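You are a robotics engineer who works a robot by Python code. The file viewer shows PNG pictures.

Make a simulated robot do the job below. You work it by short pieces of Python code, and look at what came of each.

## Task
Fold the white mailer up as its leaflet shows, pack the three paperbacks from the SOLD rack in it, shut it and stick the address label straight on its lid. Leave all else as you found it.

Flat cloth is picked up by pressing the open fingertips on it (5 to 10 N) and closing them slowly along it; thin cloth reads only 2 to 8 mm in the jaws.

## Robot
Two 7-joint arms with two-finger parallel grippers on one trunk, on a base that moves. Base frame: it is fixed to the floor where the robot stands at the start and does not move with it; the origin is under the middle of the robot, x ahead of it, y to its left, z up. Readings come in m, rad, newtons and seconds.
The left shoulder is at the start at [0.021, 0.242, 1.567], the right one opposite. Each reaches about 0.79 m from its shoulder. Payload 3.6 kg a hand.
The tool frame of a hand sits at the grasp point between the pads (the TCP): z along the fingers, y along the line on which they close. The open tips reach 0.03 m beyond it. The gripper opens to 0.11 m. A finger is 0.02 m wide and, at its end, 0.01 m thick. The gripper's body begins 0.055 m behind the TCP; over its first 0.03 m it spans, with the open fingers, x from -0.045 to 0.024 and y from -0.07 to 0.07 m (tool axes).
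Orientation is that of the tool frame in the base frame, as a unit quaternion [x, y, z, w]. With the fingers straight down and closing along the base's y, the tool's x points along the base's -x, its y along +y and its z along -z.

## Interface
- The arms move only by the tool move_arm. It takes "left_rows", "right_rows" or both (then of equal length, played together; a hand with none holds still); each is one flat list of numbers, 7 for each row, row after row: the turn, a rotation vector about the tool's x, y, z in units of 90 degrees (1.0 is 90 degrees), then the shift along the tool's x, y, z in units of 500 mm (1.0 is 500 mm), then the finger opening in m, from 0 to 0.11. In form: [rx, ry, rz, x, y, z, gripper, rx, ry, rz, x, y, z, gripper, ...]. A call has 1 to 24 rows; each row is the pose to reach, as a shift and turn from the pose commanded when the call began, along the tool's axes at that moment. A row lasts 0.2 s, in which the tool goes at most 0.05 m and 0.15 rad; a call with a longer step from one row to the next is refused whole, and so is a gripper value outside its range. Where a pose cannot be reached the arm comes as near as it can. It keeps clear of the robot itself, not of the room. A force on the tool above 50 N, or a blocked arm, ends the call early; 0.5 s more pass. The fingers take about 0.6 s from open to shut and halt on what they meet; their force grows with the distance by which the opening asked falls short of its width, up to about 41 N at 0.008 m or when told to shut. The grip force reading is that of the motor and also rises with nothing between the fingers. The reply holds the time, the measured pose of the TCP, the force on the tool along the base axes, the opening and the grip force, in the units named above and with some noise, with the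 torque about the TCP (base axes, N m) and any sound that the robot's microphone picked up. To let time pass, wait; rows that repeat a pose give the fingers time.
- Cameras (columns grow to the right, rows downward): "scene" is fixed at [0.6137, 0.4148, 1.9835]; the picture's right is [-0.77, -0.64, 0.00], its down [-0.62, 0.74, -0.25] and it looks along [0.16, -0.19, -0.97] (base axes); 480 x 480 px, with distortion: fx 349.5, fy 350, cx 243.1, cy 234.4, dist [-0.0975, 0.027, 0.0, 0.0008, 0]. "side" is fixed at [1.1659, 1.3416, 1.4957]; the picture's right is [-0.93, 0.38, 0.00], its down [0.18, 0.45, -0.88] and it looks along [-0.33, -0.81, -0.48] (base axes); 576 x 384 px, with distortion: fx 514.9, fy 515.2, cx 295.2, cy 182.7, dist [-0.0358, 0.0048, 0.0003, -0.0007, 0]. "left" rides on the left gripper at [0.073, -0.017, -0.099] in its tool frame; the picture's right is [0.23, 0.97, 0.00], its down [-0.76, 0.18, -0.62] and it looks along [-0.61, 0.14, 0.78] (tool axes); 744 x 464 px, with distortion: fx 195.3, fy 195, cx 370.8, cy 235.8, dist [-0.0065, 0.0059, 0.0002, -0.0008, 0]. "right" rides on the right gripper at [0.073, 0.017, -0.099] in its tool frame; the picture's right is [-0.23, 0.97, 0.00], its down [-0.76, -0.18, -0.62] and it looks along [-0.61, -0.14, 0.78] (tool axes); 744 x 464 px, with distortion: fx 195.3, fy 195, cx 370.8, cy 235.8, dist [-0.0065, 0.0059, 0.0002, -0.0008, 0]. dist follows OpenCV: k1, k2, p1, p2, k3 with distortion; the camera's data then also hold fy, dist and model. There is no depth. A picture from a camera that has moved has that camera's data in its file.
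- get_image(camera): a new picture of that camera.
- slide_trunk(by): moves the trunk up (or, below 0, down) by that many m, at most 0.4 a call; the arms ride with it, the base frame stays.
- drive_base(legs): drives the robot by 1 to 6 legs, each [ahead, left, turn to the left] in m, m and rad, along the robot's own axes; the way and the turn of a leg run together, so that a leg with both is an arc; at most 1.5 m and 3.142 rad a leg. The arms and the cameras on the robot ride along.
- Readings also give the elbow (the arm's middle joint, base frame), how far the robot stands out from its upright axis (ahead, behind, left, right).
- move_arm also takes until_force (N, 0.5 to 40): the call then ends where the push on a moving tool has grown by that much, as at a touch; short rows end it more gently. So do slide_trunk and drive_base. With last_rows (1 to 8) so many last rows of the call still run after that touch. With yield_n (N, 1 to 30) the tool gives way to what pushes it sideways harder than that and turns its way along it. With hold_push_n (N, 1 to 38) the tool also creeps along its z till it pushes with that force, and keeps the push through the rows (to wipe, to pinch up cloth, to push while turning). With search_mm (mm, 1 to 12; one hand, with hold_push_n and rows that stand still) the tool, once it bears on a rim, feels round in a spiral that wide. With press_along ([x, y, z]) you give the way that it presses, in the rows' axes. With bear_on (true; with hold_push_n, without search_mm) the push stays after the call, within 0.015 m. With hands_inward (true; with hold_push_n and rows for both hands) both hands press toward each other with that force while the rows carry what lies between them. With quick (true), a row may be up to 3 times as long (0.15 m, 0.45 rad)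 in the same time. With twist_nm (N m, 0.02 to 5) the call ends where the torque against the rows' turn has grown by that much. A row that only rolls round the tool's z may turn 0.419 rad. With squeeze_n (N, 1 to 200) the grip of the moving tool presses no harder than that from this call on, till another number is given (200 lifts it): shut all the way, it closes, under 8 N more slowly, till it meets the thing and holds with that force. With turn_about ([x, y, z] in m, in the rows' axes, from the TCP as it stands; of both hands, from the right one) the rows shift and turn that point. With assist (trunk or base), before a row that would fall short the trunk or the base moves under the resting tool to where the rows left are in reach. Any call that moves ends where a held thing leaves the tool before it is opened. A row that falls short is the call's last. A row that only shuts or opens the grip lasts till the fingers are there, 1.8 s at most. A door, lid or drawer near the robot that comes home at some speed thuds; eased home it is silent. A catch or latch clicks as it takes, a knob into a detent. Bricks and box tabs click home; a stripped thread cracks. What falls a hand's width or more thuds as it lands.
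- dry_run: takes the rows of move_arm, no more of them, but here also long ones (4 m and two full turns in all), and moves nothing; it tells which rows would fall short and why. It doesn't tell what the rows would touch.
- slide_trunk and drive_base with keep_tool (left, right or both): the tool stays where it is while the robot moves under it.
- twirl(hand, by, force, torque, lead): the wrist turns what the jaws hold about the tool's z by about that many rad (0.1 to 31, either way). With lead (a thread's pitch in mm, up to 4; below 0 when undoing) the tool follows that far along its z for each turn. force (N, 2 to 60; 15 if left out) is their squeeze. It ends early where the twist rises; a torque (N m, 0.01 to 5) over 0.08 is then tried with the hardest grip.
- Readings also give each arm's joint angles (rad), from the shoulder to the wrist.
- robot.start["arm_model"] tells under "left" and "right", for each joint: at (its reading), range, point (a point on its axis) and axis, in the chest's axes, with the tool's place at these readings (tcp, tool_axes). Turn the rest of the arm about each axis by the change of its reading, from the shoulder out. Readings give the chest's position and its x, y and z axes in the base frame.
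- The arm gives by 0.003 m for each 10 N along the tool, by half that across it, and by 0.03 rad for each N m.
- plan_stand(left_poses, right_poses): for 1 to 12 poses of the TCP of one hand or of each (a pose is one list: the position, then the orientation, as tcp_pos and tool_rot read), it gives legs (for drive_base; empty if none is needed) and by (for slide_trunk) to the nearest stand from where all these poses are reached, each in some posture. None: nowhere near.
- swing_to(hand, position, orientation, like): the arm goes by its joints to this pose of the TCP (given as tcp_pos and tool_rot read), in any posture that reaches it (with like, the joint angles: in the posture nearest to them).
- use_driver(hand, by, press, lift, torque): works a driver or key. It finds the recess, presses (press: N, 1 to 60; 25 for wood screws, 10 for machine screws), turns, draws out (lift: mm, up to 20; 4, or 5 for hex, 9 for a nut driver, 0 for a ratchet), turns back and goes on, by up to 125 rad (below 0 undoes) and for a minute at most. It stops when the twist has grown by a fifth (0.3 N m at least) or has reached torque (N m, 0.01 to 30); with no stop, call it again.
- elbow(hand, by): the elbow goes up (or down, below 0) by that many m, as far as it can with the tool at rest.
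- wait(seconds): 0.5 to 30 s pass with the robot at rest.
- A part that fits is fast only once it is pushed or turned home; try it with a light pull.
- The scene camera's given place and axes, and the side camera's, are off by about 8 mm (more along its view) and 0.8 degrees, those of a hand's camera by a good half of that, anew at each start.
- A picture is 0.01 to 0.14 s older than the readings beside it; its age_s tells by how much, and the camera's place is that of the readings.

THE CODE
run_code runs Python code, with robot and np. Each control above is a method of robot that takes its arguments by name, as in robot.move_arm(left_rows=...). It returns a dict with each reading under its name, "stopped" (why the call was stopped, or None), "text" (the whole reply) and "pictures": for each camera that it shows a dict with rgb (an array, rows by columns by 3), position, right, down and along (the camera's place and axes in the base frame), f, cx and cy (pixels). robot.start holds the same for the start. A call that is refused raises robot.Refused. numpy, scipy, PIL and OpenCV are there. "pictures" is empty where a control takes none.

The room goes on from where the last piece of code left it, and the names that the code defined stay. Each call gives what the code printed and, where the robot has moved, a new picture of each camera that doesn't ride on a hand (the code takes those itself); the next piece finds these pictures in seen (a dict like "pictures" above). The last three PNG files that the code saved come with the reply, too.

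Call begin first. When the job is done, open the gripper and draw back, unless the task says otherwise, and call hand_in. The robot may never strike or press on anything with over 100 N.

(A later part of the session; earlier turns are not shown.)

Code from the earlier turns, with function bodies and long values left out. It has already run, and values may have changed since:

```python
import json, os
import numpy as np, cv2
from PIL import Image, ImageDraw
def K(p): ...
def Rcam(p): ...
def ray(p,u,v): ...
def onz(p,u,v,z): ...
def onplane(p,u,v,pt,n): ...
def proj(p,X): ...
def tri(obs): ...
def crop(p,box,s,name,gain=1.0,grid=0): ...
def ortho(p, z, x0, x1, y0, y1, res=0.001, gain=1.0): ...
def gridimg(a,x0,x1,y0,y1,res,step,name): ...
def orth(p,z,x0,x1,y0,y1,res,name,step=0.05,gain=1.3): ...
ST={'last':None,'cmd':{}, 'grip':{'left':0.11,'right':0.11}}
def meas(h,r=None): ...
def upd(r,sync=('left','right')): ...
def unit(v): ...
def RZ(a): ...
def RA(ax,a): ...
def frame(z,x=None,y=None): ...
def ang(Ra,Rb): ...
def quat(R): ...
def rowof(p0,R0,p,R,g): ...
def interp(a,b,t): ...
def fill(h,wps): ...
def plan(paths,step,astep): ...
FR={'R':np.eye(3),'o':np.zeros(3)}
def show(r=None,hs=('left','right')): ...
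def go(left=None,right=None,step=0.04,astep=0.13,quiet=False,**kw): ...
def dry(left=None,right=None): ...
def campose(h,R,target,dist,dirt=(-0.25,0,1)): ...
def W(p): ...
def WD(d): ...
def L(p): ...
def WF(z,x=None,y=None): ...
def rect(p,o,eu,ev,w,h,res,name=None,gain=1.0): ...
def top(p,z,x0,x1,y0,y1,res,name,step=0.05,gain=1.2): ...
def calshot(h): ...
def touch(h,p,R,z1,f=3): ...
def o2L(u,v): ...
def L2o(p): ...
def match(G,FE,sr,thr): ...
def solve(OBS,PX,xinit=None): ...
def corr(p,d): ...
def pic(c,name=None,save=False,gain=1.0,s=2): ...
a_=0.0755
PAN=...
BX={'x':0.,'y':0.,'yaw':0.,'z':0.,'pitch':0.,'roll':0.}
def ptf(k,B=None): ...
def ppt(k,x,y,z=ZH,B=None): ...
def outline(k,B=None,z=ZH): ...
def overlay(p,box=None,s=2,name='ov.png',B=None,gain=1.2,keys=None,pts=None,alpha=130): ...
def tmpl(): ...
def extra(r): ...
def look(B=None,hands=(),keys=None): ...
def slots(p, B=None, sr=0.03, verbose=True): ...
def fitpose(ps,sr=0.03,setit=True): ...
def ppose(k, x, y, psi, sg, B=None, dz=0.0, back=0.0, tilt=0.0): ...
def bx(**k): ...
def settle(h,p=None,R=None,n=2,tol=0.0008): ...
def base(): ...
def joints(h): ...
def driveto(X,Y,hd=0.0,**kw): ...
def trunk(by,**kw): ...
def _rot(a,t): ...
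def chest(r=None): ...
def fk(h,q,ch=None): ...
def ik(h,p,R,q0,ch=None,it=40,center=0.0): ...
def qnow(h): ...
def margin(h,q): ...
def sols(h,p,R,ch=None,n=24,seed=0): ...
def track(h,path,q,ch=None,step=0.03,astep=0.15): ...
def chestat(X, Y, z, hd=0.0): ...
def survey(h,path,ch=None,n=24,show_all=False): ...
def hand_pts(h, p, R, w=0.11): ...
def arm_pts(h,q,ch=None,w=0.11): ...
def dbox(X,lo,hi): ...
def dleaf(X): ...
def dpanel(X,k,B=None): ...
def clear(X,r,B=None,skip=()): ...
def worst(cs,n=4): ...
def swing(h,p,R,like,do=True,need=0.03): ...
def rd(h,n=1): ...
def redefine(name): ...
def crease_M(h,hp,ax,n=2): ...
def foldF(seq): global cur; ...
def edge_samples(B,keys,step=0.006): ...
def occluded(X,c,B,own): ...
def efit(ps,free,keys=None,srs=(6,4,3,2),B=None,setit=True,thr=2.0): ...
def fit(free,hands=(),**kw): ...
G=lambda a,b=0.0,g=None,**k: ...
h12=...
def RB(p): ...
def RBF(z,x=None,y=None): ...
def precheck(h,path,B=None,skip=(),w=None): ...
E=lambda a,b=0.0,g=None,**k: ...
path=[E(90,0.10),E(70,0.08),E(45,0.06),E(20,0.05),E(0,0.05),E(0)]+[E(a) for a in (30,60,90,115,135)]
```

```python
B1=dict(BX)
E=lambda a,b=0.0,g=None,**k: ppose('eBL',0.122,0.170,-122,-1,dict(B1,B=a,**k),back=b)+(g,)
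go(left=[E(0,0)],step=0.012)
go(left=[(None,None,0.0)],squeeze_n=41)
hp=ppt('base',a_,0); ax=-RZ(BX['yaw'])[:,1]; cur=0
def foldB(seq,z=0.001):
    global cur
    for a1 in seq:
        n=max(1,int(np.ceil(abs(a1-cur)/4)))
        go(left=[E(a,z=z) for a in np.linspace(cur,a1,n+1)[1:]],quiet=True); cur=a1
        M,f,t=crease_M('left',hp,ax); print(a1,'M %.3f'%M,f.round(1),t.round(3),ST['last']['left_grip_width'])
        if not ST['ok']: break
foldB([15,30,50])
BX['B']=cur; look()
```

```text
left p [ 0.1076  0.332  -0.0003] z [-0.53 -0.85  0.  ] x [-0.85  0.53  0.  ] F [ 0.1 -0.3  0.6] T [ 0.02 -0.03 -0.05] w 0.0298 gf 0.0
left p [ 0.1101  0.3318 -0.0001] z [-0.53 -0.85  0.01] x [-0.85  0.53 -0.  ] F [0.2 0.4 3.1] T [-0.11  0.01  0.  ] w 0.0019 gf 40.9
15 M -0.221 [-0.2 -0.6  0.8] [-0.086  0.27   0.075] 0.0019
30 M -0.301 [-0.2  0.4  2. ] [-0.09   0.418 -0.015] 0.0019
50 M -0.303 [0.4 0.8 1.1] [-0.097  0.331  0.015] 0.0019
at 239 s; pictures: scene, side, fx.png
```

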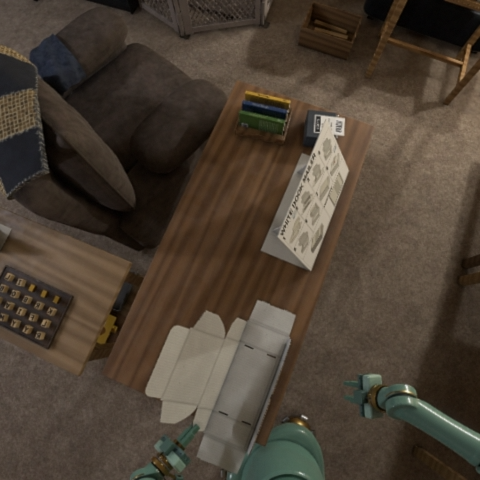

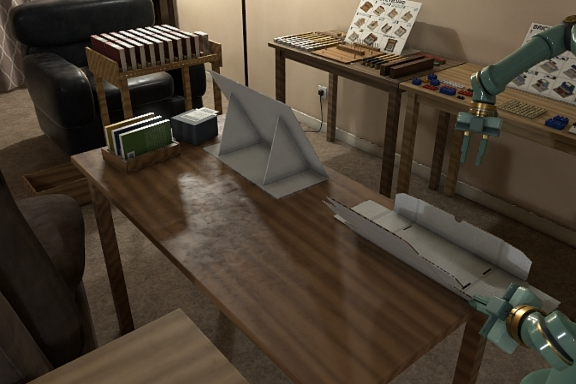

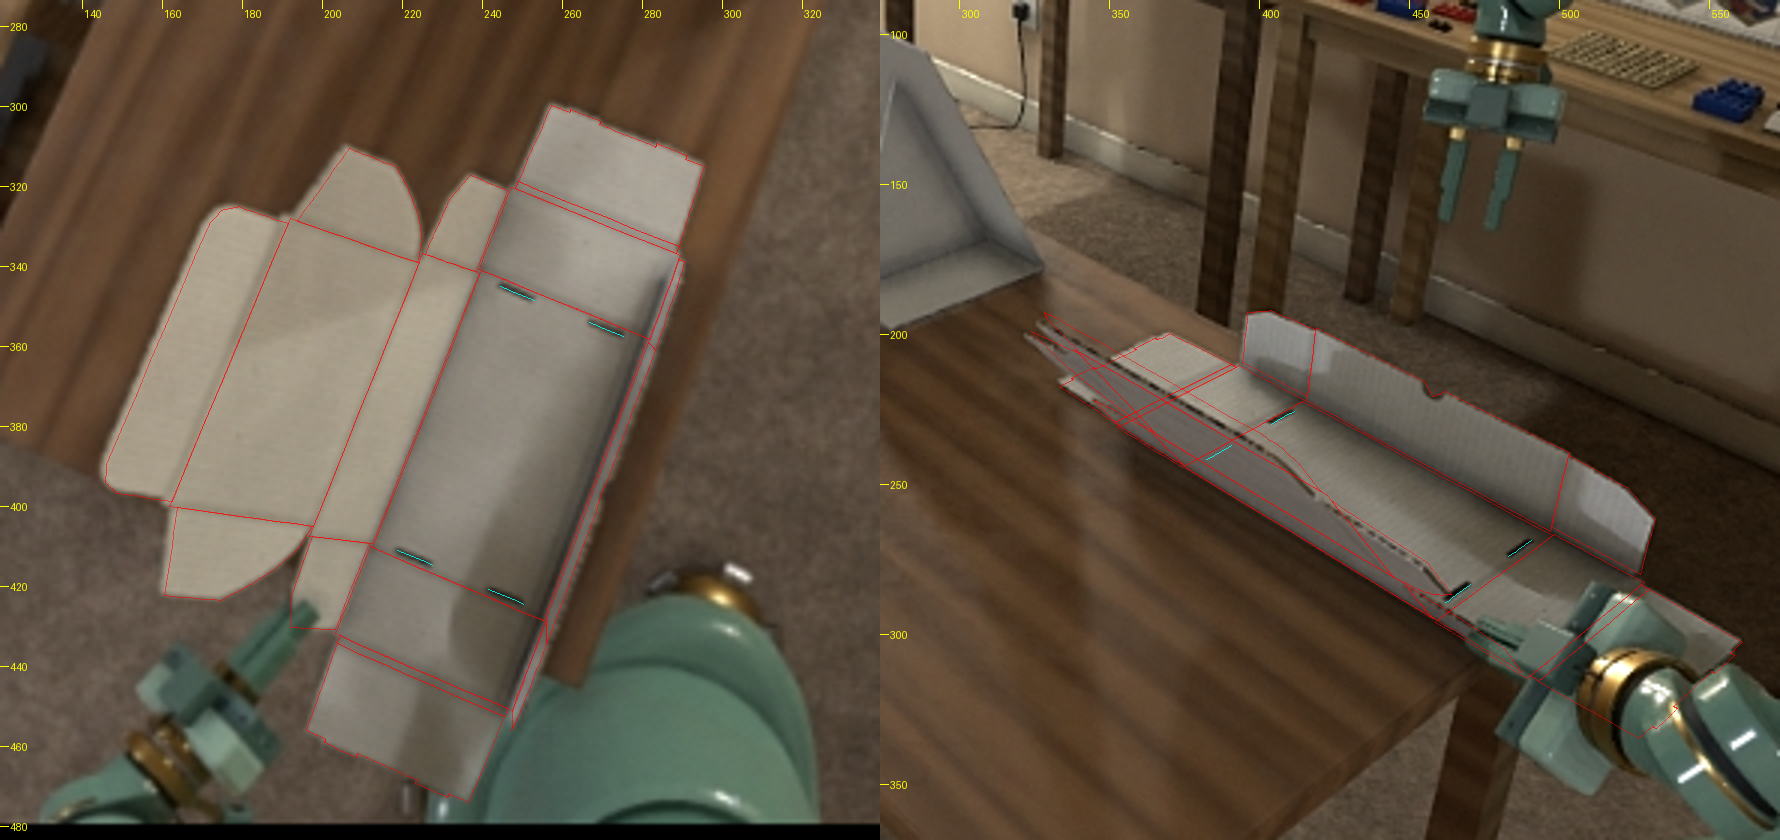

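```python
foldB([75,100,120,132,132])
BX['B']=cur; look(); os.rename('fx.png','fx0.png')
foldB([110,90])
go(left=[(None,None,0.04)],quiet=True)
go(left=[E(90,0.06)])
BX['B']=cur; fit('x y yaw F B lid eBL T',srs=(8,5,3,2)); look()
```

```text
75 M -0.253 [ 0.2 -0.2  1.4] [-0.108  0.266  0.01 ] 0.0019
100 M -0.188 [0.3 0.3 0.3] [-0.034  0.169  0.05 ] 0.0019
120 M -0.203 [0.5 0.7 0.9] [-0.094  0.146 -0.03 ] 0.0019
132 M -0.157 [0.4 0.4 0.4] [-0.066  0.121 -0.005] 0.0019
132 M -0.165 [-0.2 -0.3  0.8] [-0.042  0.145  0.005] 0.0019
110 M -0.023 [-0.5 -0.2 -0.1] [-0.056  0.055 -0.03 ] 0.0019
90 M -0.053 [ 0.5 -0.1 -1.3] [0.085 0.02  0.   ] 0.0019
left p [0.0477 0.3821 0.0993] z [-0.   -0.85 -0.53] x [ 0.    0.53 -0.85] F [-0.9 -0.4  0.3] T [-0.01  0.   -0.01] w 0.0396 gf 0.0
fit {'x': -0.0311, 'y': 0.1346, 'yaw': -0.5, 'F': 91.0, 'B': 86.0, 'lid': 4.3, 'eBL': -0.0, 'T': 0.6} med px 0.26 n 523
at 257 s; pictures: scene, side, fx0.png, fx.png
```

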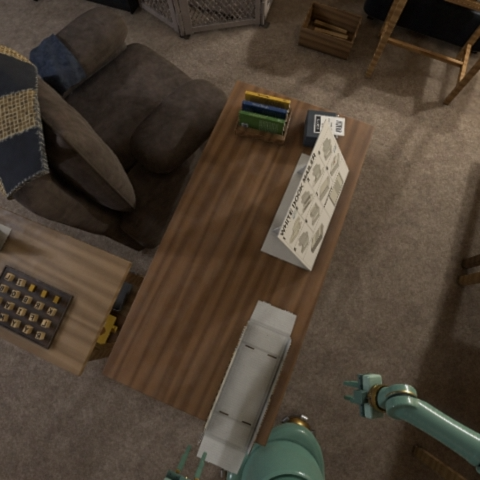

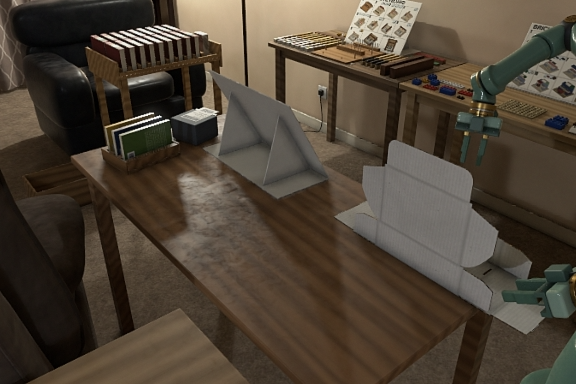

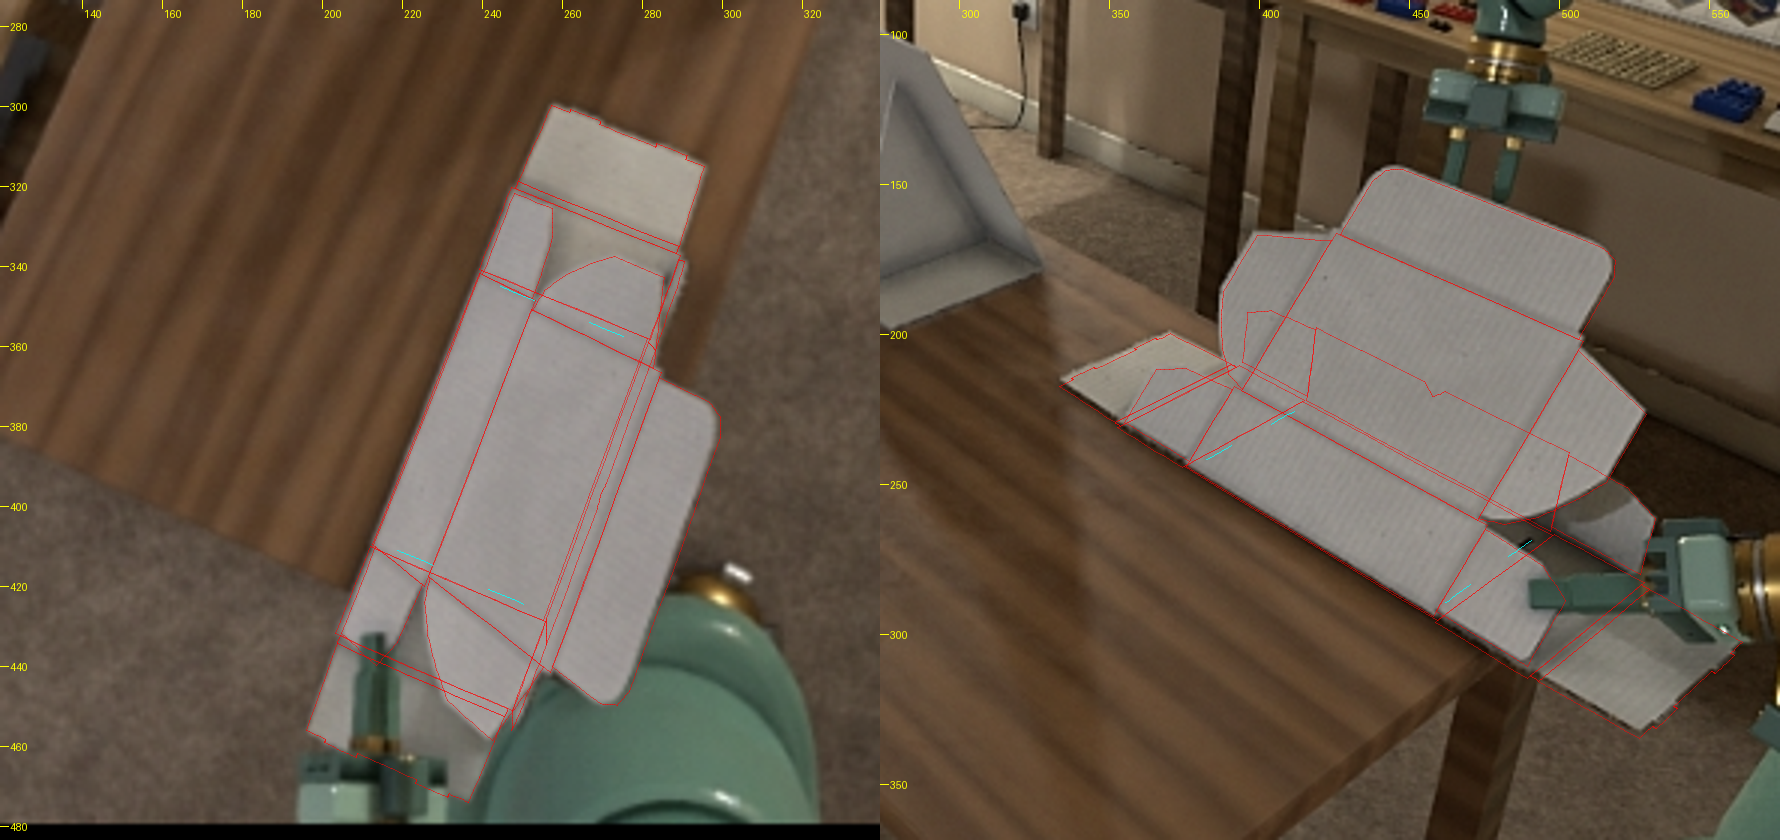

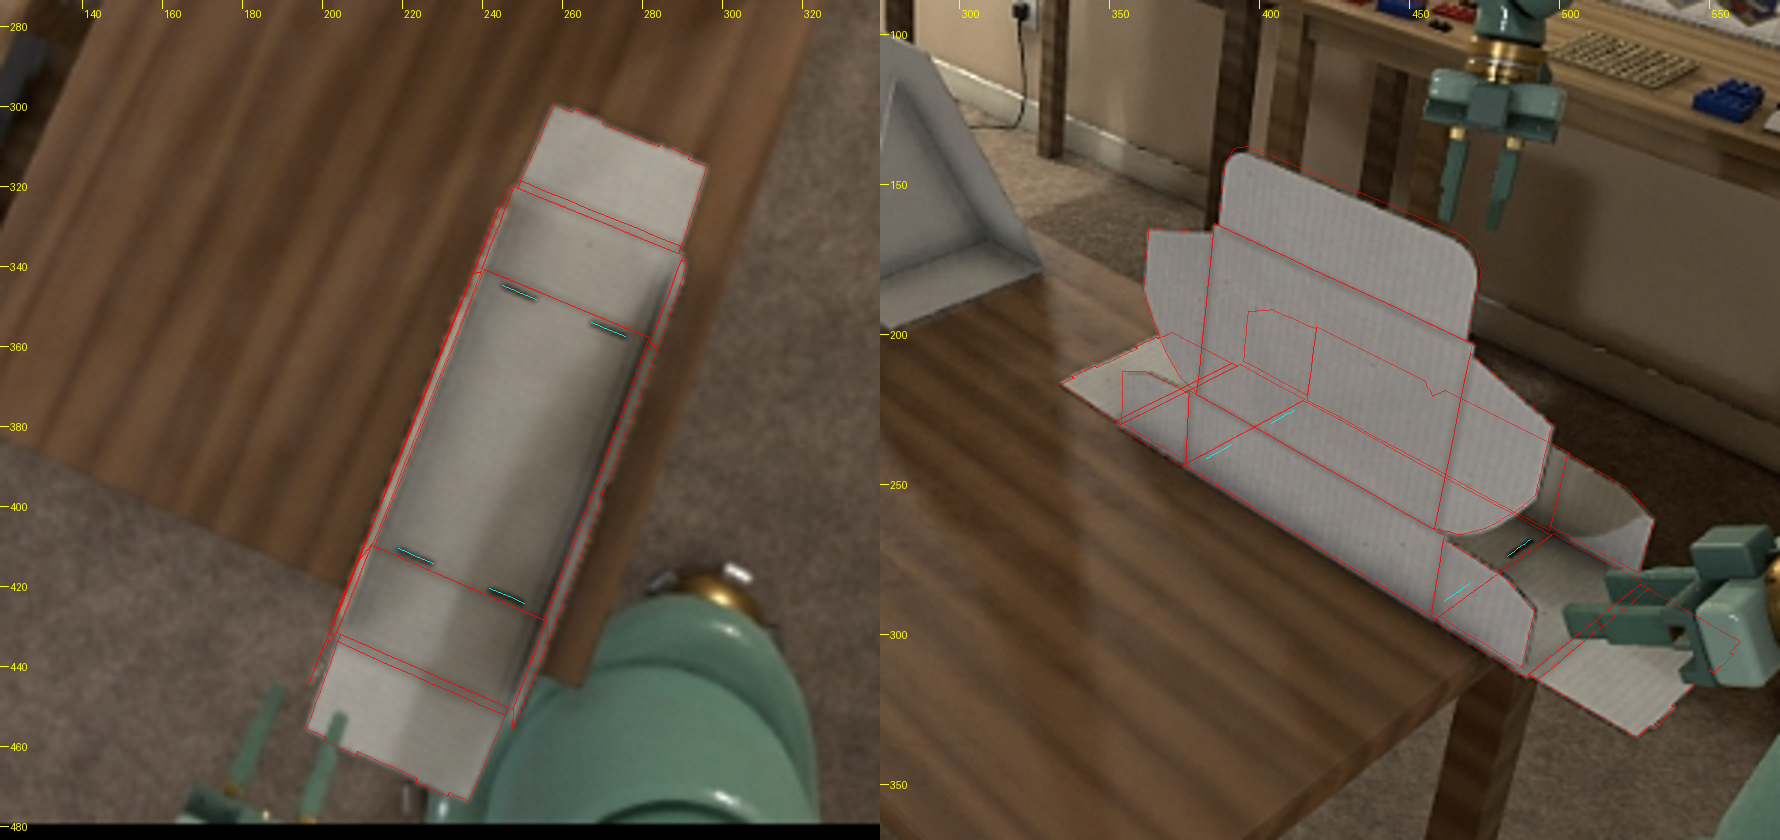

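```python
PAN['T']=('lid',(.2995,0),(0,-1,0),[(.2995,-.106),(.348,-.106),(.361,-.100),(.3665,-.088),(.3665,.088),(.361,.100),(.348,.106),(.2995,.106)])
go(left=[(W([0.02,0.44,0.16]),WF([0,-1,-0.45],x=[0,0,-1]))])
fit('x y yaw F B lid eBL T',hands=['left']); look(hands=['left'])
```

```text
>> left hand out of reach, approached as far as the arm can: row 3 (row 3: joint 4 at its end (1 is at the shoulder); short by 0.011 m and 0.017 rad)
  off left 0.0106 0.015
left p [0.026  0.435  0.1528] z [ 0.   -0.91 -0.42] x [ 0.    0.42 -0.91] F [ 0.9  0.  -0.2] T [-0.05  0.04 -0.02] w 0.0396 gf 0.1
fit {'x': -0.0311, 'y': 0.1344, 'yaw': -0.6, 'F': 91.6, 'B': 86.2, 'lid': 4.3, 'eBL': 2.2, 'T': -0.3} med px 0.38 n 917
at 258 s; pictures: scene, side, fx.png, left.png
```

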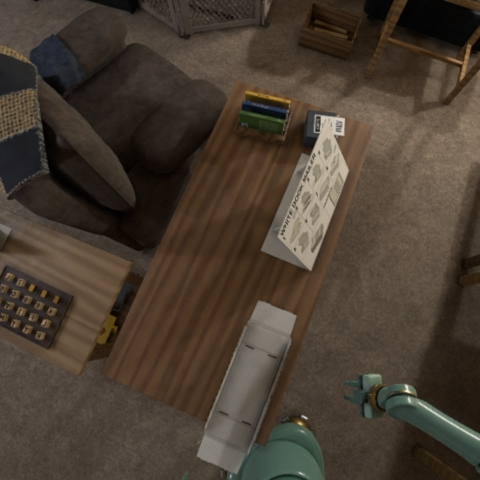

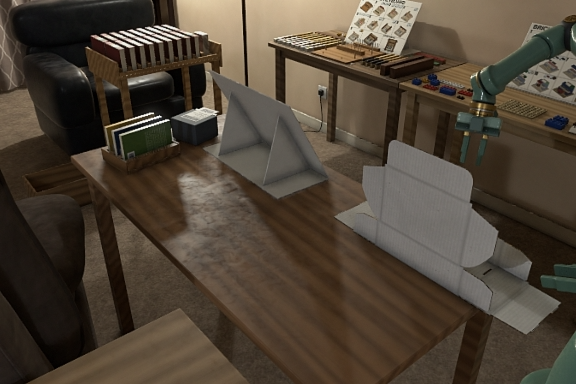

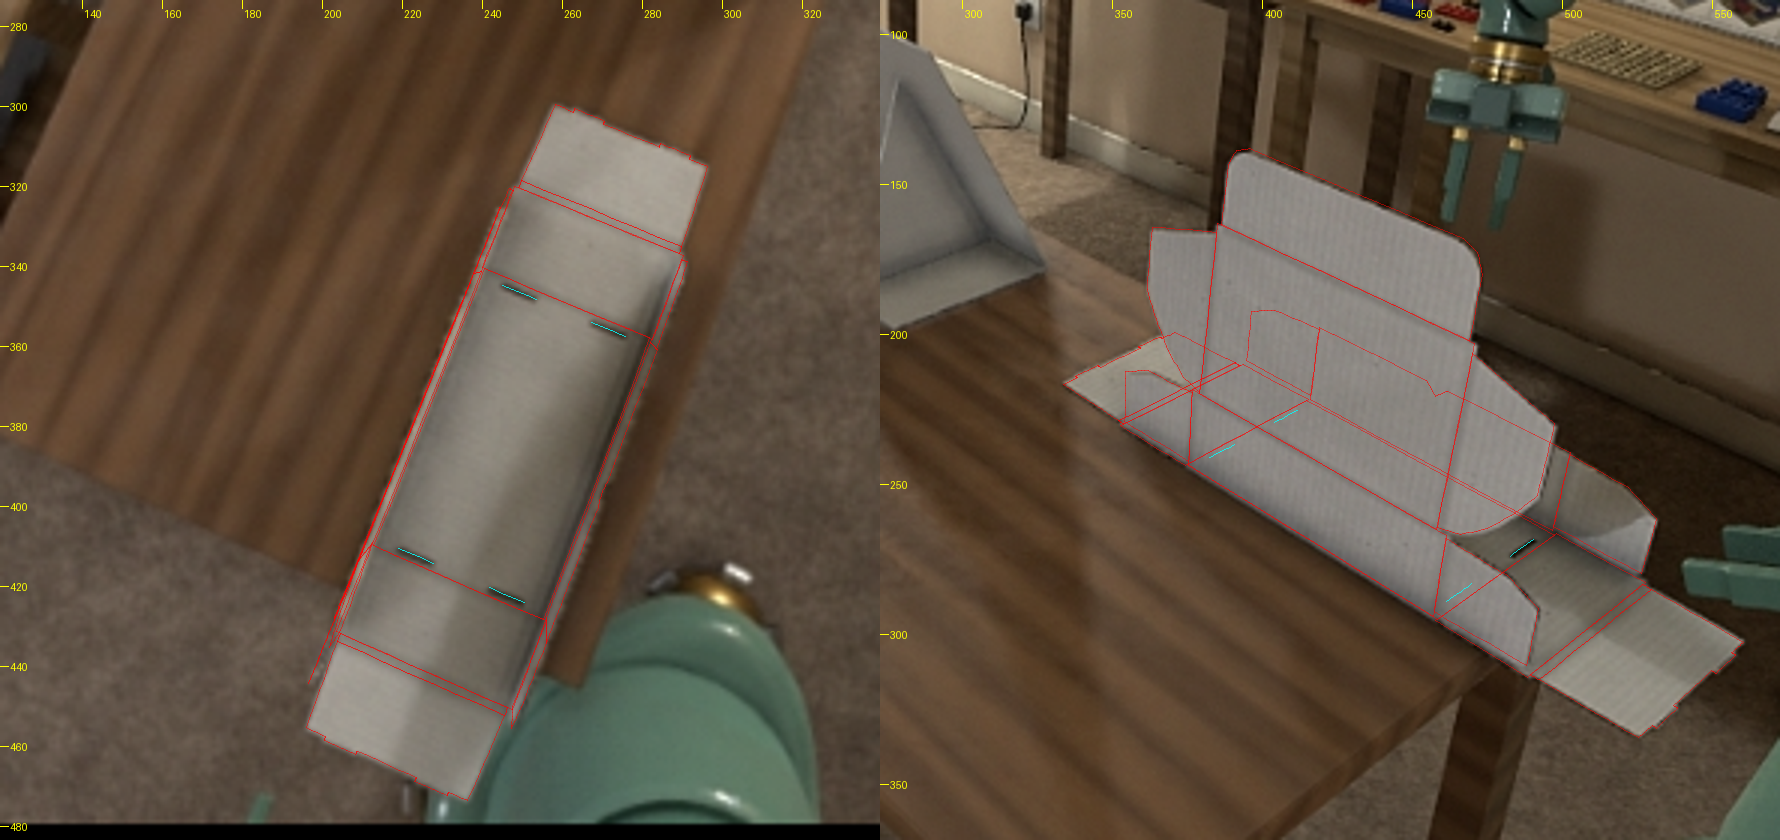

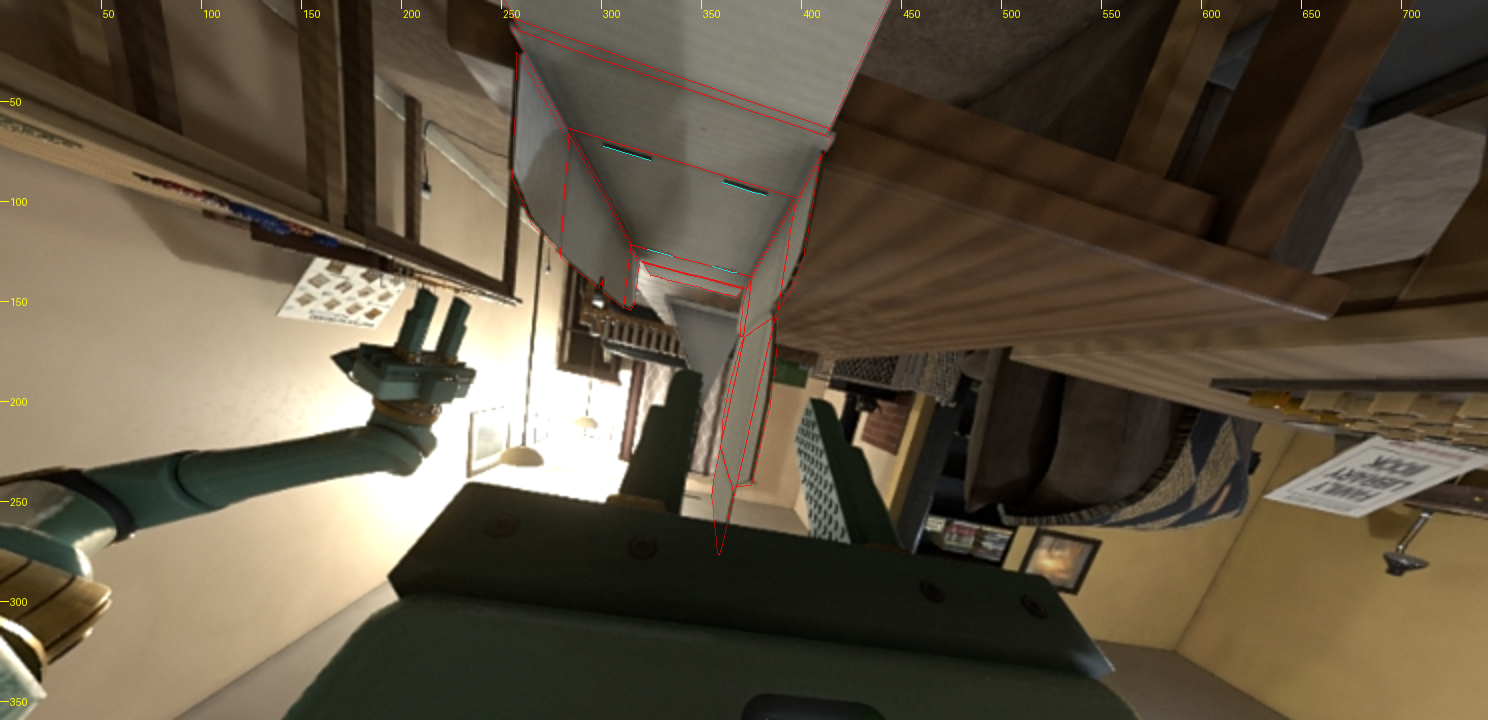

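```python
BX['eBL']=0; B1=dict(BX)
E=lambda a,b=0.0,g=None,**k: ppose('eBL',0.122,0.166,-127,-1,dict(B1,B=a,**k),back=b)+(g,)
cs=[]
for a in range(85,141,5):
    B=bx(B=a); cs.append(clear(*hand_pts('left',*E(a)[:2],0.003),B,skip=('eBL',)))
print(worst(cs))
dry(left=[E(86,0.05),E(86),E(110),E(125),E(137)])
go(left=[E(86,0.05,0.03),E(86,0,0.03)],step=0.015)
go(left=[(None,None,0.0)],quiet=True)
hp=ppt('base',a_,0); cur=86
foldB([120,136.5,136.5,110,91])
go(left=[(None,None,0.04)],quiet=True)
go(left=[E(91,0.07)])
BX.update(B=90,lid=4); fit('x y yaw F B lid',hands=['left']);
```

```text
[('IL', 0.006), ('dL', 0.009), ('SL', 0.02), ('eFL', 0.023)]
dry: every row is in reach
left p [0.0503 0.3225 0.0653] z [-0.06 -0.8  -0.6 ] x [-0.05  0.6  -0.8 ] F [-0.5 -0.   0.5] T [-0.01  0.03  0.  ] w 0.0295 gf 0.0
120 M -0.091 [-0.2  0.8  0.6] [-0.015  0.084  0.   ] 0.002
136.5 M -0.186 [-0.3 -0.1  0.6] [0.024 0.171 0.02 ] 0.002
136.5 M -0.185 [ 0.2 -0.   0.6] [-0.009  0.15   0.   ] 0.002
110 M -0.042 [ 0.6 -0.2 -0.5] [ 0.016  0.016 -0.005] 0.002
91 M 0.064 [-0.4 -0.5 -0.6] [ 0.125 -0.035  0.025] 0.002
left p [0.0463 0.3793 0.1087] z [ 0.  -0.8 -0.6] x [ 0.02  0.6  -0.8 ] F [-0.4  1.   0. ] T [ 0.04 -0.    0.03] w 0.0402 gf 0.0
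fit {'x': -0.0329, 'y': 0.1382, 'yaw': -1.6, 'F': 91.2, 'B': 89.5, 'lid': 3.7} med px 0.38 n 814
at 275 s; pictures: scene, side
```

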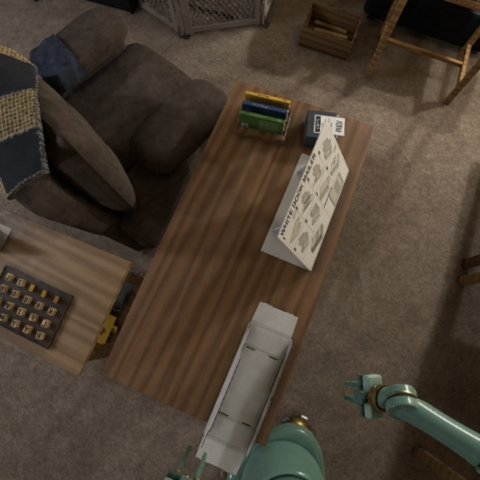

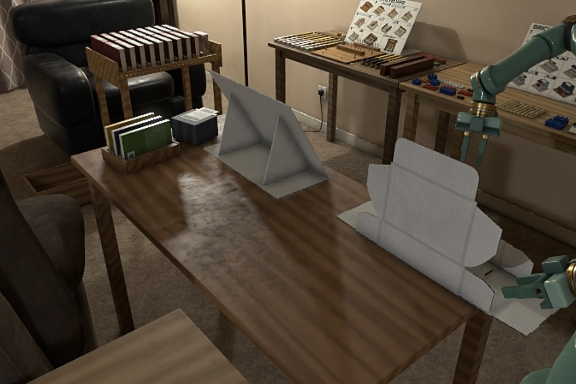

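```python
go(left=[(W([0.10,0.46,0.16]),None),(RB([0.38,0.27,0.20]),RBF([0.0,0,-1],x=[-1,0,0]),0.03)]); joints('left')
driveto(-0.55,0.55,0.0); driveto(-0.55,0.135,0); show(); joints('left'); joints('right')
for psi,sg in ((-135,1),(-135,-1),(-140,1),(-140,-1)):
    cs=[]
    for a in range(0,141,10):
        B=bx(eBL=a); p,R=ppose('eBL',0.124,0.166,psi,sg,B); cs.append(clear(*hand_pts('left',p,R,0.003),B,skip=('eBL',)))
    print(psi,sg,worst(cs))
```

```text
left p [0.1076 0.5535 0.2002] z [ 0.01 -0.   -1.  ] x [-0.82  0.58 -0.01] F [-0.2 -0.4  0. ] T [0.   0.01 0.02] w 0.0299 gf 0.0
left q [1.26, 1.129, -0.965, 2.337, 2.351, -2.292, 1.977] elb [0.1294 0.8318 0.3221]
base L [-0.5476  0.5545] hd -0.2 chest [-0.4808  0.5496  0.3847] elb [-0.3145  1.0614  0.3202] [-0.5066 -0.003   0.4221]
base L [-0.5495  0.1316] hd -0.1 chest [-0.4848  0.1325  0.3839] elb [-0.3218  0.6478  0.3208] [-0.505  -0.4147  0.4257]
left p [-0.1758  0.4025  0.1996] z [ 0. -0. -1.] x [-1. -0. -0.] F [-0.6  0.2 -0.2] T [-0.02  0.01 -0.01] w 0.0299 gf 0.1
right p [-0.2129 -0.2755  0.1405] z [ 0.19  0.33 -0.92] x [-0.51 -0.77 -0.38] F [-0.1  0.7 -0.4] T [ 0.01 -0.01  0.  ] w 0.0294 gf 0.0
left q [1.258, 1.129, -0.963, 2.335, 2.351, -2.29, 1.976] elb [-0.3218  0.6478  0.3208]
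right q [1.059, 1.847, -1.239, 2.213, 2.077, -1.033, -0.461] elb [-0.505  -0.4147  0.4257]
-135 1 [('dL', 0.003), ('F', 0.009), ('lid', 0.011), ('eFL', 0.011)]
-135 -1 [('F', -0.007), ('lid', 0.0), ('dL', 0.003), ('eFL', 0.013)]
-140 1 [('dL', -0.003), ('lid', 0.006), ('F', 0.017), ('eFL', 0.019)]
-140 -1 [('lid', -0.005), ('dL', 0.001), ('F', 0.007), ('eFL', 0.018)]
at 285 s; pictures: scene, side
```

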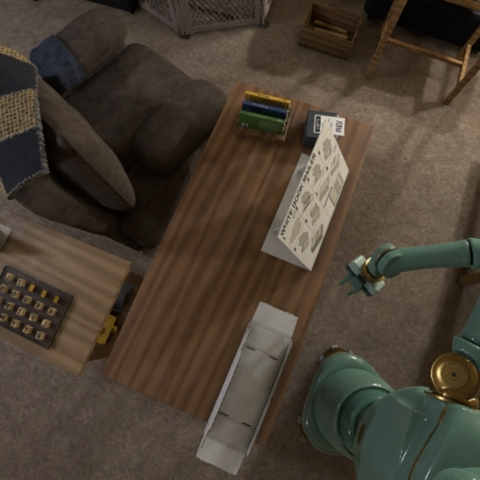

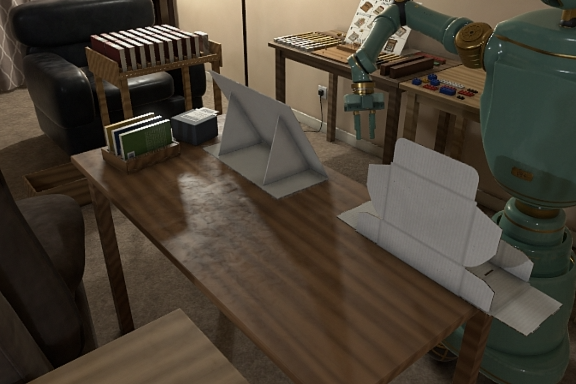

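```python
driveto(-0.51,0.135,0)
B1=dict(BX)
E=lambda a,b=0.0,g=None,**k: ppose('eBL',0.122,0.171,-134,1,dict(B1,eBL=a,**k),back=b)+(g,)
print(worst([clear(*hand_pts('left',*E(a)[:2],0.003),bx(eBL=a),skip=('eBL',)) for a in range(0,141,10)]))
path=[E(0,0.05),E(0),E(45),E(90),E(138)]
survey('left',path,n=16)
print(FR['R'].T@E(0)[1])
pre=[(W([-0.12,0.47,0.17]),E(70)[1]),(W([0.02,0.44,0.15]),E(20)[1]),E(0,0.07)]
precheck('left',pre); dry(left=pre+path)
```

```text
base L [-0.5123  0.1379] hd -0.4 chest [-0.446   0.1378  0.3841] elb [-0.2792  0.6498  0.3196] [-0.4647 -0.4143  0.4258]
[('F', 0.005), ('eFL', 0.007), ('dL', 0.009), ('lid', 0.015)]
  err 0.000 marg 0.04 jump 0.25 q0 [ 0.85  0.16  0.19  1.27  2.83  2.75 -2.65] q1 [ 0.47 -0.34 -0.58  1.58  1.43  2.2   0.37] elb [-0.21  0.43  0.16] [-0.32  0.26  0.11]
  err 0.000 marg 0.03 jump 0.30 q0 [ 1.96  0.67 -2.49  1.27 -0.33  1.06 -2.21] q1 [ 1.48  0.09 -1.83  1.58  1.67 -2.43  0.16] elb [-0.17  0.56  0.4 ] [-0.13  0.38  0.29]
[[-0.013  -0.9996 -0.0253]
 [-0.6946  0.0273 -0.7189]
 [ 0.7193  0.0082 -0.6946]]
  ik err 0.061 marg 0.03 qend [-1.12  2.27  0.84  1.54  2.83 -0.91  1.85]
  clear [('eBL', 0.042), ('dL', 0.045), ('IL', 0.09), ('ML', 0.094)]
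dry: left hand would fall short: row 1, 3, 4, 5, 6, 7, 8 (row 1: joint 7 at its end (1 is at the shoulder); short by 0.013 m and 0.559 rad; another posture of the arm reaches the last pose; with assist the robot looks for a place from which the rows are in reach)
at 286 s; pictures: scene, side
```

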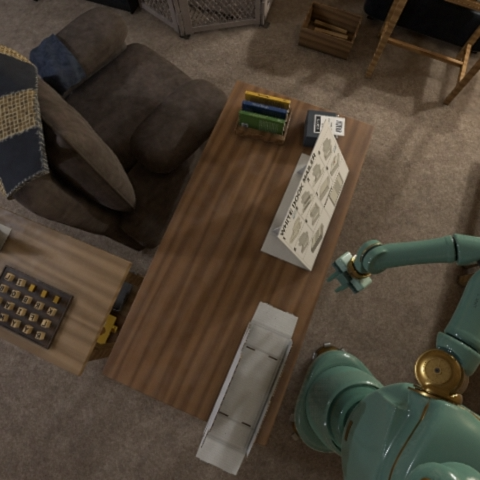

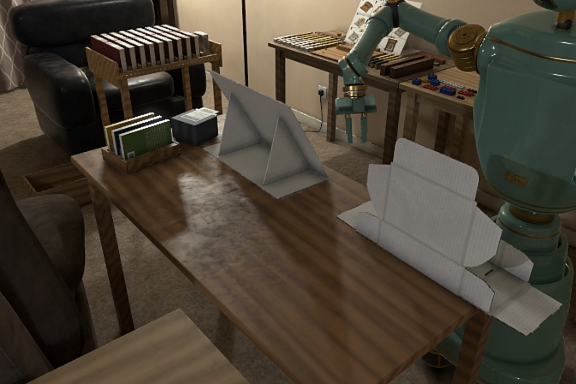

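```python
def handov(p,h,box,s,name):
    im=crop(p,box,s,'_t.jpg',1.4); d=ImageDraw.Draw(im); q,R=meas(h)
    def bxx(lo,hi,col):
        import itertools
        C=[np.array(c) for c in itertools.product(*zip(lo,hi))]
        for a in C:
            for b in C:
                if (a!=b).sum()==1:
                    uv=(proj(p,[q+R@a,q+R@b])-np.array(box[:2])+.5)*s; d.line([*uv[0],*uv[1]],fill=col)
    bxx([-0.024,-0.07,-0.115],[0.024,0.07,-0.055],'red'); bxx([-0.045,-0.025,-0.115],[-0.024,0.025,-0.055],'yellow')
    w=ST['last'][h+'_grip_width']/2
    bxx([-0.01,w,-0.055],[0.01,w+0.01,0.03],'cyan'); bxx([-0.01,-w-0.01,-0.055],[0.01,-w,0.03],'cyan')
    im.save(name)
go(right=[(W([-0.16,-0.10,0.20]),WF([0,0,-1],x=[-1,0,0])),(W([-0.16,0.08,0.16]),WF([0,0,-1],x=[-1,0,0]),0.03)])
go(left=[(W([-0.17,0.36,0.20]),None),(W([-0.16,0.22,0.22]),WF([0.15,-1,-0.4],x=[-1,0,0]),0.09)]); joints('left')
P=pic('left'); handov(P,'right',(0,0,744,330),2.5,'a.png')
```

```text
right p [-0.1617  0.0775  0.1606] z [ 0. -0. -1.] x [-1. -0. -0.] F [-0.4  0.7  0.1] T [-0.02  0.01  0.  ] w 0.0294 gf 0.1
left p [-0.1589  0.2199  0.2206] z [ 0.14 -0.92 -0.37] x [-0.99 -0.13 -0.05] F [-0.   0.2  0.1] T [-0.03  0.02  0.03] w 0.0903 gf 0.0
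left q [0.367, 0.754, -0.33, 2.461, 1.826, -1.223, 1.367] elb [-0.3561  0.5842  0.1544]
at 292 s; pictures: scene, side, a.png
```

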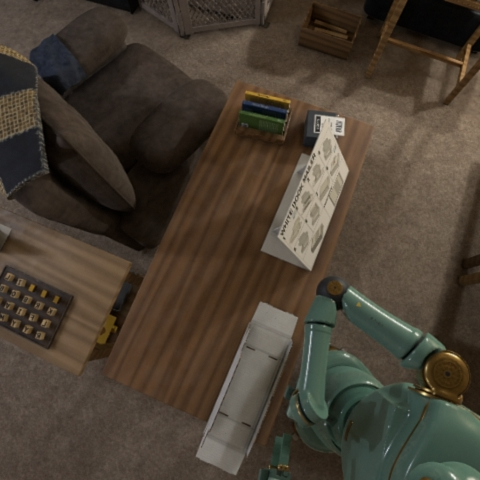

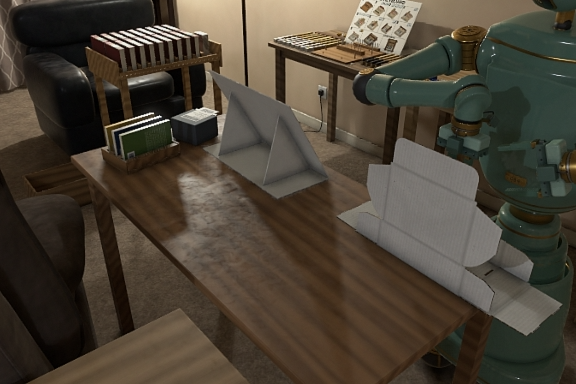

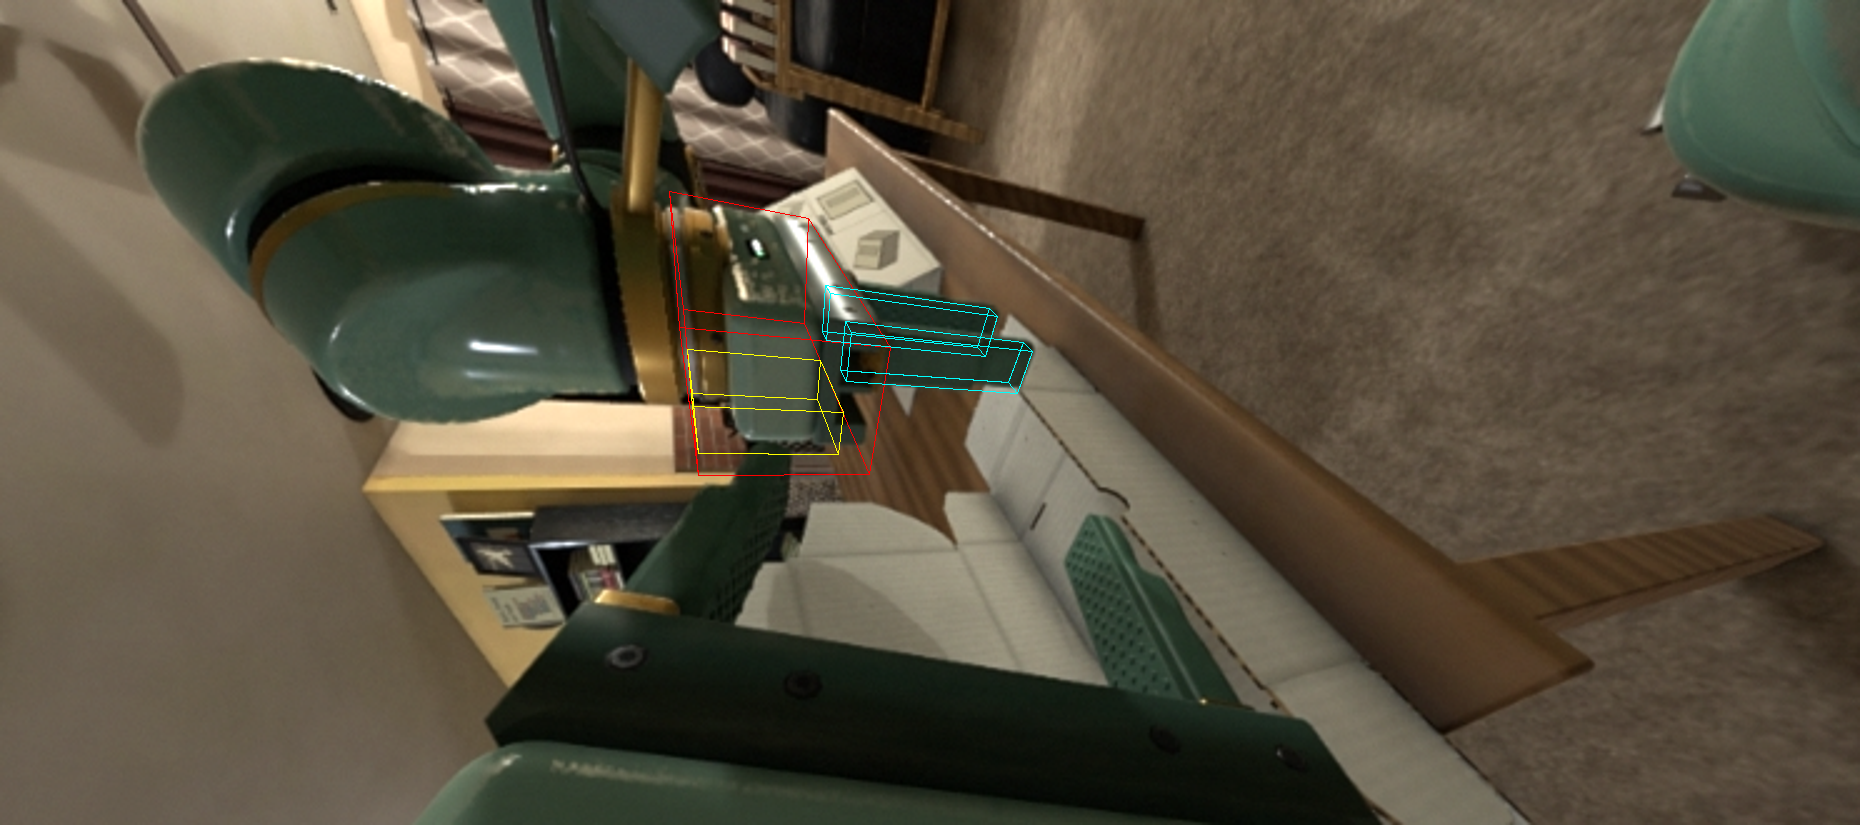

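```python
open('helper.py','a').write(r'''
def hand_pts(h,p,R,w=0.11):
    S=[]
    for s in (1,-1):
        for z,t in ((0.025,.005),(0.012,.005),(0.0,.007),(-0.015,.008),(-0.03,.009),(-0.045,.009)):
            for x in (-0.005,0.005): S.append(([x,s*(w/2+t),z],t))
    for z in (-0.067,-0.085,-0.10):
        for x in (-0.011,0.011):
            for y in (-0.056,-0.03,0,0.03,0.056): S.append(([x,y,z],0.012))
        for y in (-0.014,0.014): S.append(([-0.033,y,z],0.012))
    S+= [([0,0,-0.135],0.040),([0,0,-0.17],0.047),([0.084,-0.019 if h=='left' else 0.019,-0.112],0.024)]
    return np.array([L(p+R@np.array(c)) for c,_ in S]),np.array([r for _,r in S])
def tipP(tip,R): return W(tip)-0.03*R[:,2]
def BP(x,y,z,B=None): return ppt('base',x,y,z,B)
def BF(z,x=None,y=None,B=None): return FR['R']@RZ((B or BX)['yaw'])@frame(z,x,y)
def press(h,tip,R,f=8,g=0.0,above=0.05):
    go(**{h:[(tipP(np.array(tip)+[0,0,above],R),R,g),(tipP(np.array(tip)+[0,0,0.009],R),R,g)]},quiet=True,step=0.03)
    if not ST['ok']: return
    go(**{h:[(tipP(np.array(tip)-[0,0,0.006],R),R)]},step=0.003,until_force=3,quiet=True)
    p,R=ST['cmd'][h]
    go(**{h:[(p,R)]*4},hold_push_n=f,bear_on=True,press_along=[float(v) for v in R.T@[0,0,-1.]])
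''')
for n in ('hand_pts','tipP','BP','BF','press'): redefine(n)
E=lambda a,b=0.0,g=None,**k: ppose('eBL',0.123,0.171,-140,-1,dict(B1,eBL=a,**k),back=b)+(g,)
print(worst([clear(*hand_pts('left',*E(a)[:2],0.003),bx(eBL=a),skip=('eBL',)) for a in range(0,141,10)]))
go(left=[(W([-0.14,0.40,0.20]),None),(W([-0.08,0.42,0.19]),E(70)[1],0.03)]); joints('left')
Rh=BF([0.1,0.1,-1],x=[-1,0,0])
go(right=[(tipP(BP(-0.01,-0.165,0.13),Rh),Rh,0.0)])
press('right',BP(0.0,-0.165,0.003),Rh)
path=[E(0,0.05),E(0),E(45),E(90),E(138)]
pre=[(W([0.02,0.42,0.16]),E(20)[1]),E(0,0.07)]
precheck('left',pre); dry(left=pre+path)
```

```text
[('F', 0.006), ('dL', 0.007), ('lid', 0.011), ('B', 0.025)]
left p [-0.0794  0.4209  0.1909] z [ 0.59 -0.24 -0.77] x [-0.72  0.28 -0.64] F [ 0.4 -0.2  0.4] T [-0.01 -0.01  0.01] w 0.0301 gf 0.1
left q [0.23, 1.121, -0.038, 2.478, 1.429, -1.557, 0.941] elb [-0.3895  0.6595  0.2446]
right p [-0.0506 -0.0278  0.163 ] z [ 0.1   0.1  -0.99] x [-0.99  0.03 -0.1 ] F [-0.1 -0.7  0.4] T [-0.02  0.01 -0.04] w 0.0001 gf 31.5
  >> stopped in row 4 (right hand): the force on the tool changed by as much as was asked; the commanded pose now lies on the row's line, as far along as the tool got
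right p [-0.0411 -0.0287  0.0333] z [ 0.11  0.1  -0.99] x [-0.99  0.03 -0.1 ] F [0.7 1.4 8.1] T [-0.01 -0.01  0.01] w 0.0001 gf 31.8
  ik err 0.0 marg 0.04 qend [ 0.98  0.64 -0.54  1.35  2.17 -1.98 -0.55]
  clear [('dL', 0.039), ('eBL', 0.042), ('IL', 0.097), ('ML', 0.099)]
dry: every row is in reach
at 301 s; pictures: scene, side
```

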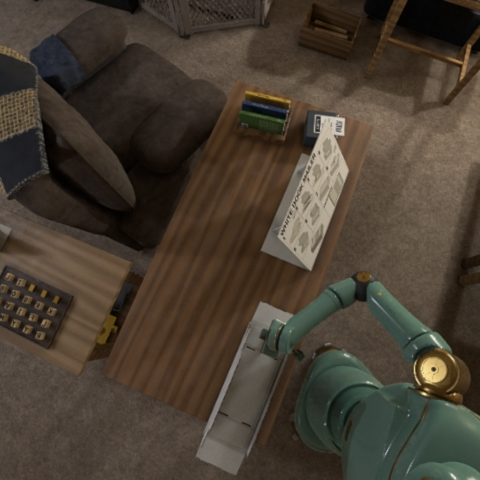

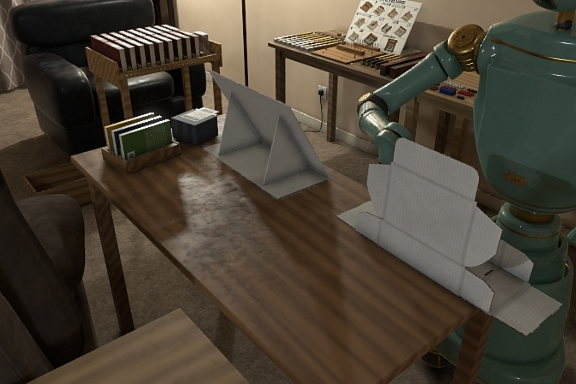

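```python
go(left=pre,quiet=True)
fit('x y yaw F B lid eBL',hands=['left','right']); B1=dict(BX)
go(left=[E(0,0.05),E(0)],step=0.012)
go(left=[(None,None,0.0)],squeeze_n=25)
go(left=[E(a) for a in np.arange(5,101,5)]); show(hs=['right'])
BX['eBL']=100; look(hands=['left','right'])
```

```text
fit {'x': -0.0326, 'y': 0.1375, 'yaw': -1.4, 'F': 91.6, 'B': 89.1, 'lid': 4.6, 'eBL': 1.9} med px 0.48 n 785
left p [0.049  0.3257 0.0742] z [-0.03 -0.65 -0.76] x [ 0.01  0.76 -0.65] F [-0.8 -1.  -0.4] T [-0.01  0.03 -0.01] w 0.0301 gf 0.1
left p [0.0491 0.3261 0.0744] z [-0.03 -0.64 -0.77] x [ 0.01  0.77 -0.64] F [0.9 0.1 1.2] T [ 0.07 -0.07  0.09] w 0.0018 gf 26.3
left p [-0.0266  0.2444  0.0745] z [ 0.63  0.1  -0.77] x [-0.76 -0.11 -0.64] F [ 2.  -0.6  2.8] T [ 0.07 -0.41 -0.13] w 0.0018 gf 26.4
right p [-0.0411 -0.0286  0.0333] z [ 0.1   0.1  -0.99] x [-0.99  0.04 -0.1 ] F [-0.1  1.5  9.1] T [0.05 0.02 0.01] w 0.0001 gf 31.5
at 311 s; pictures: scene, side, fx.png, left.png, right.png
```

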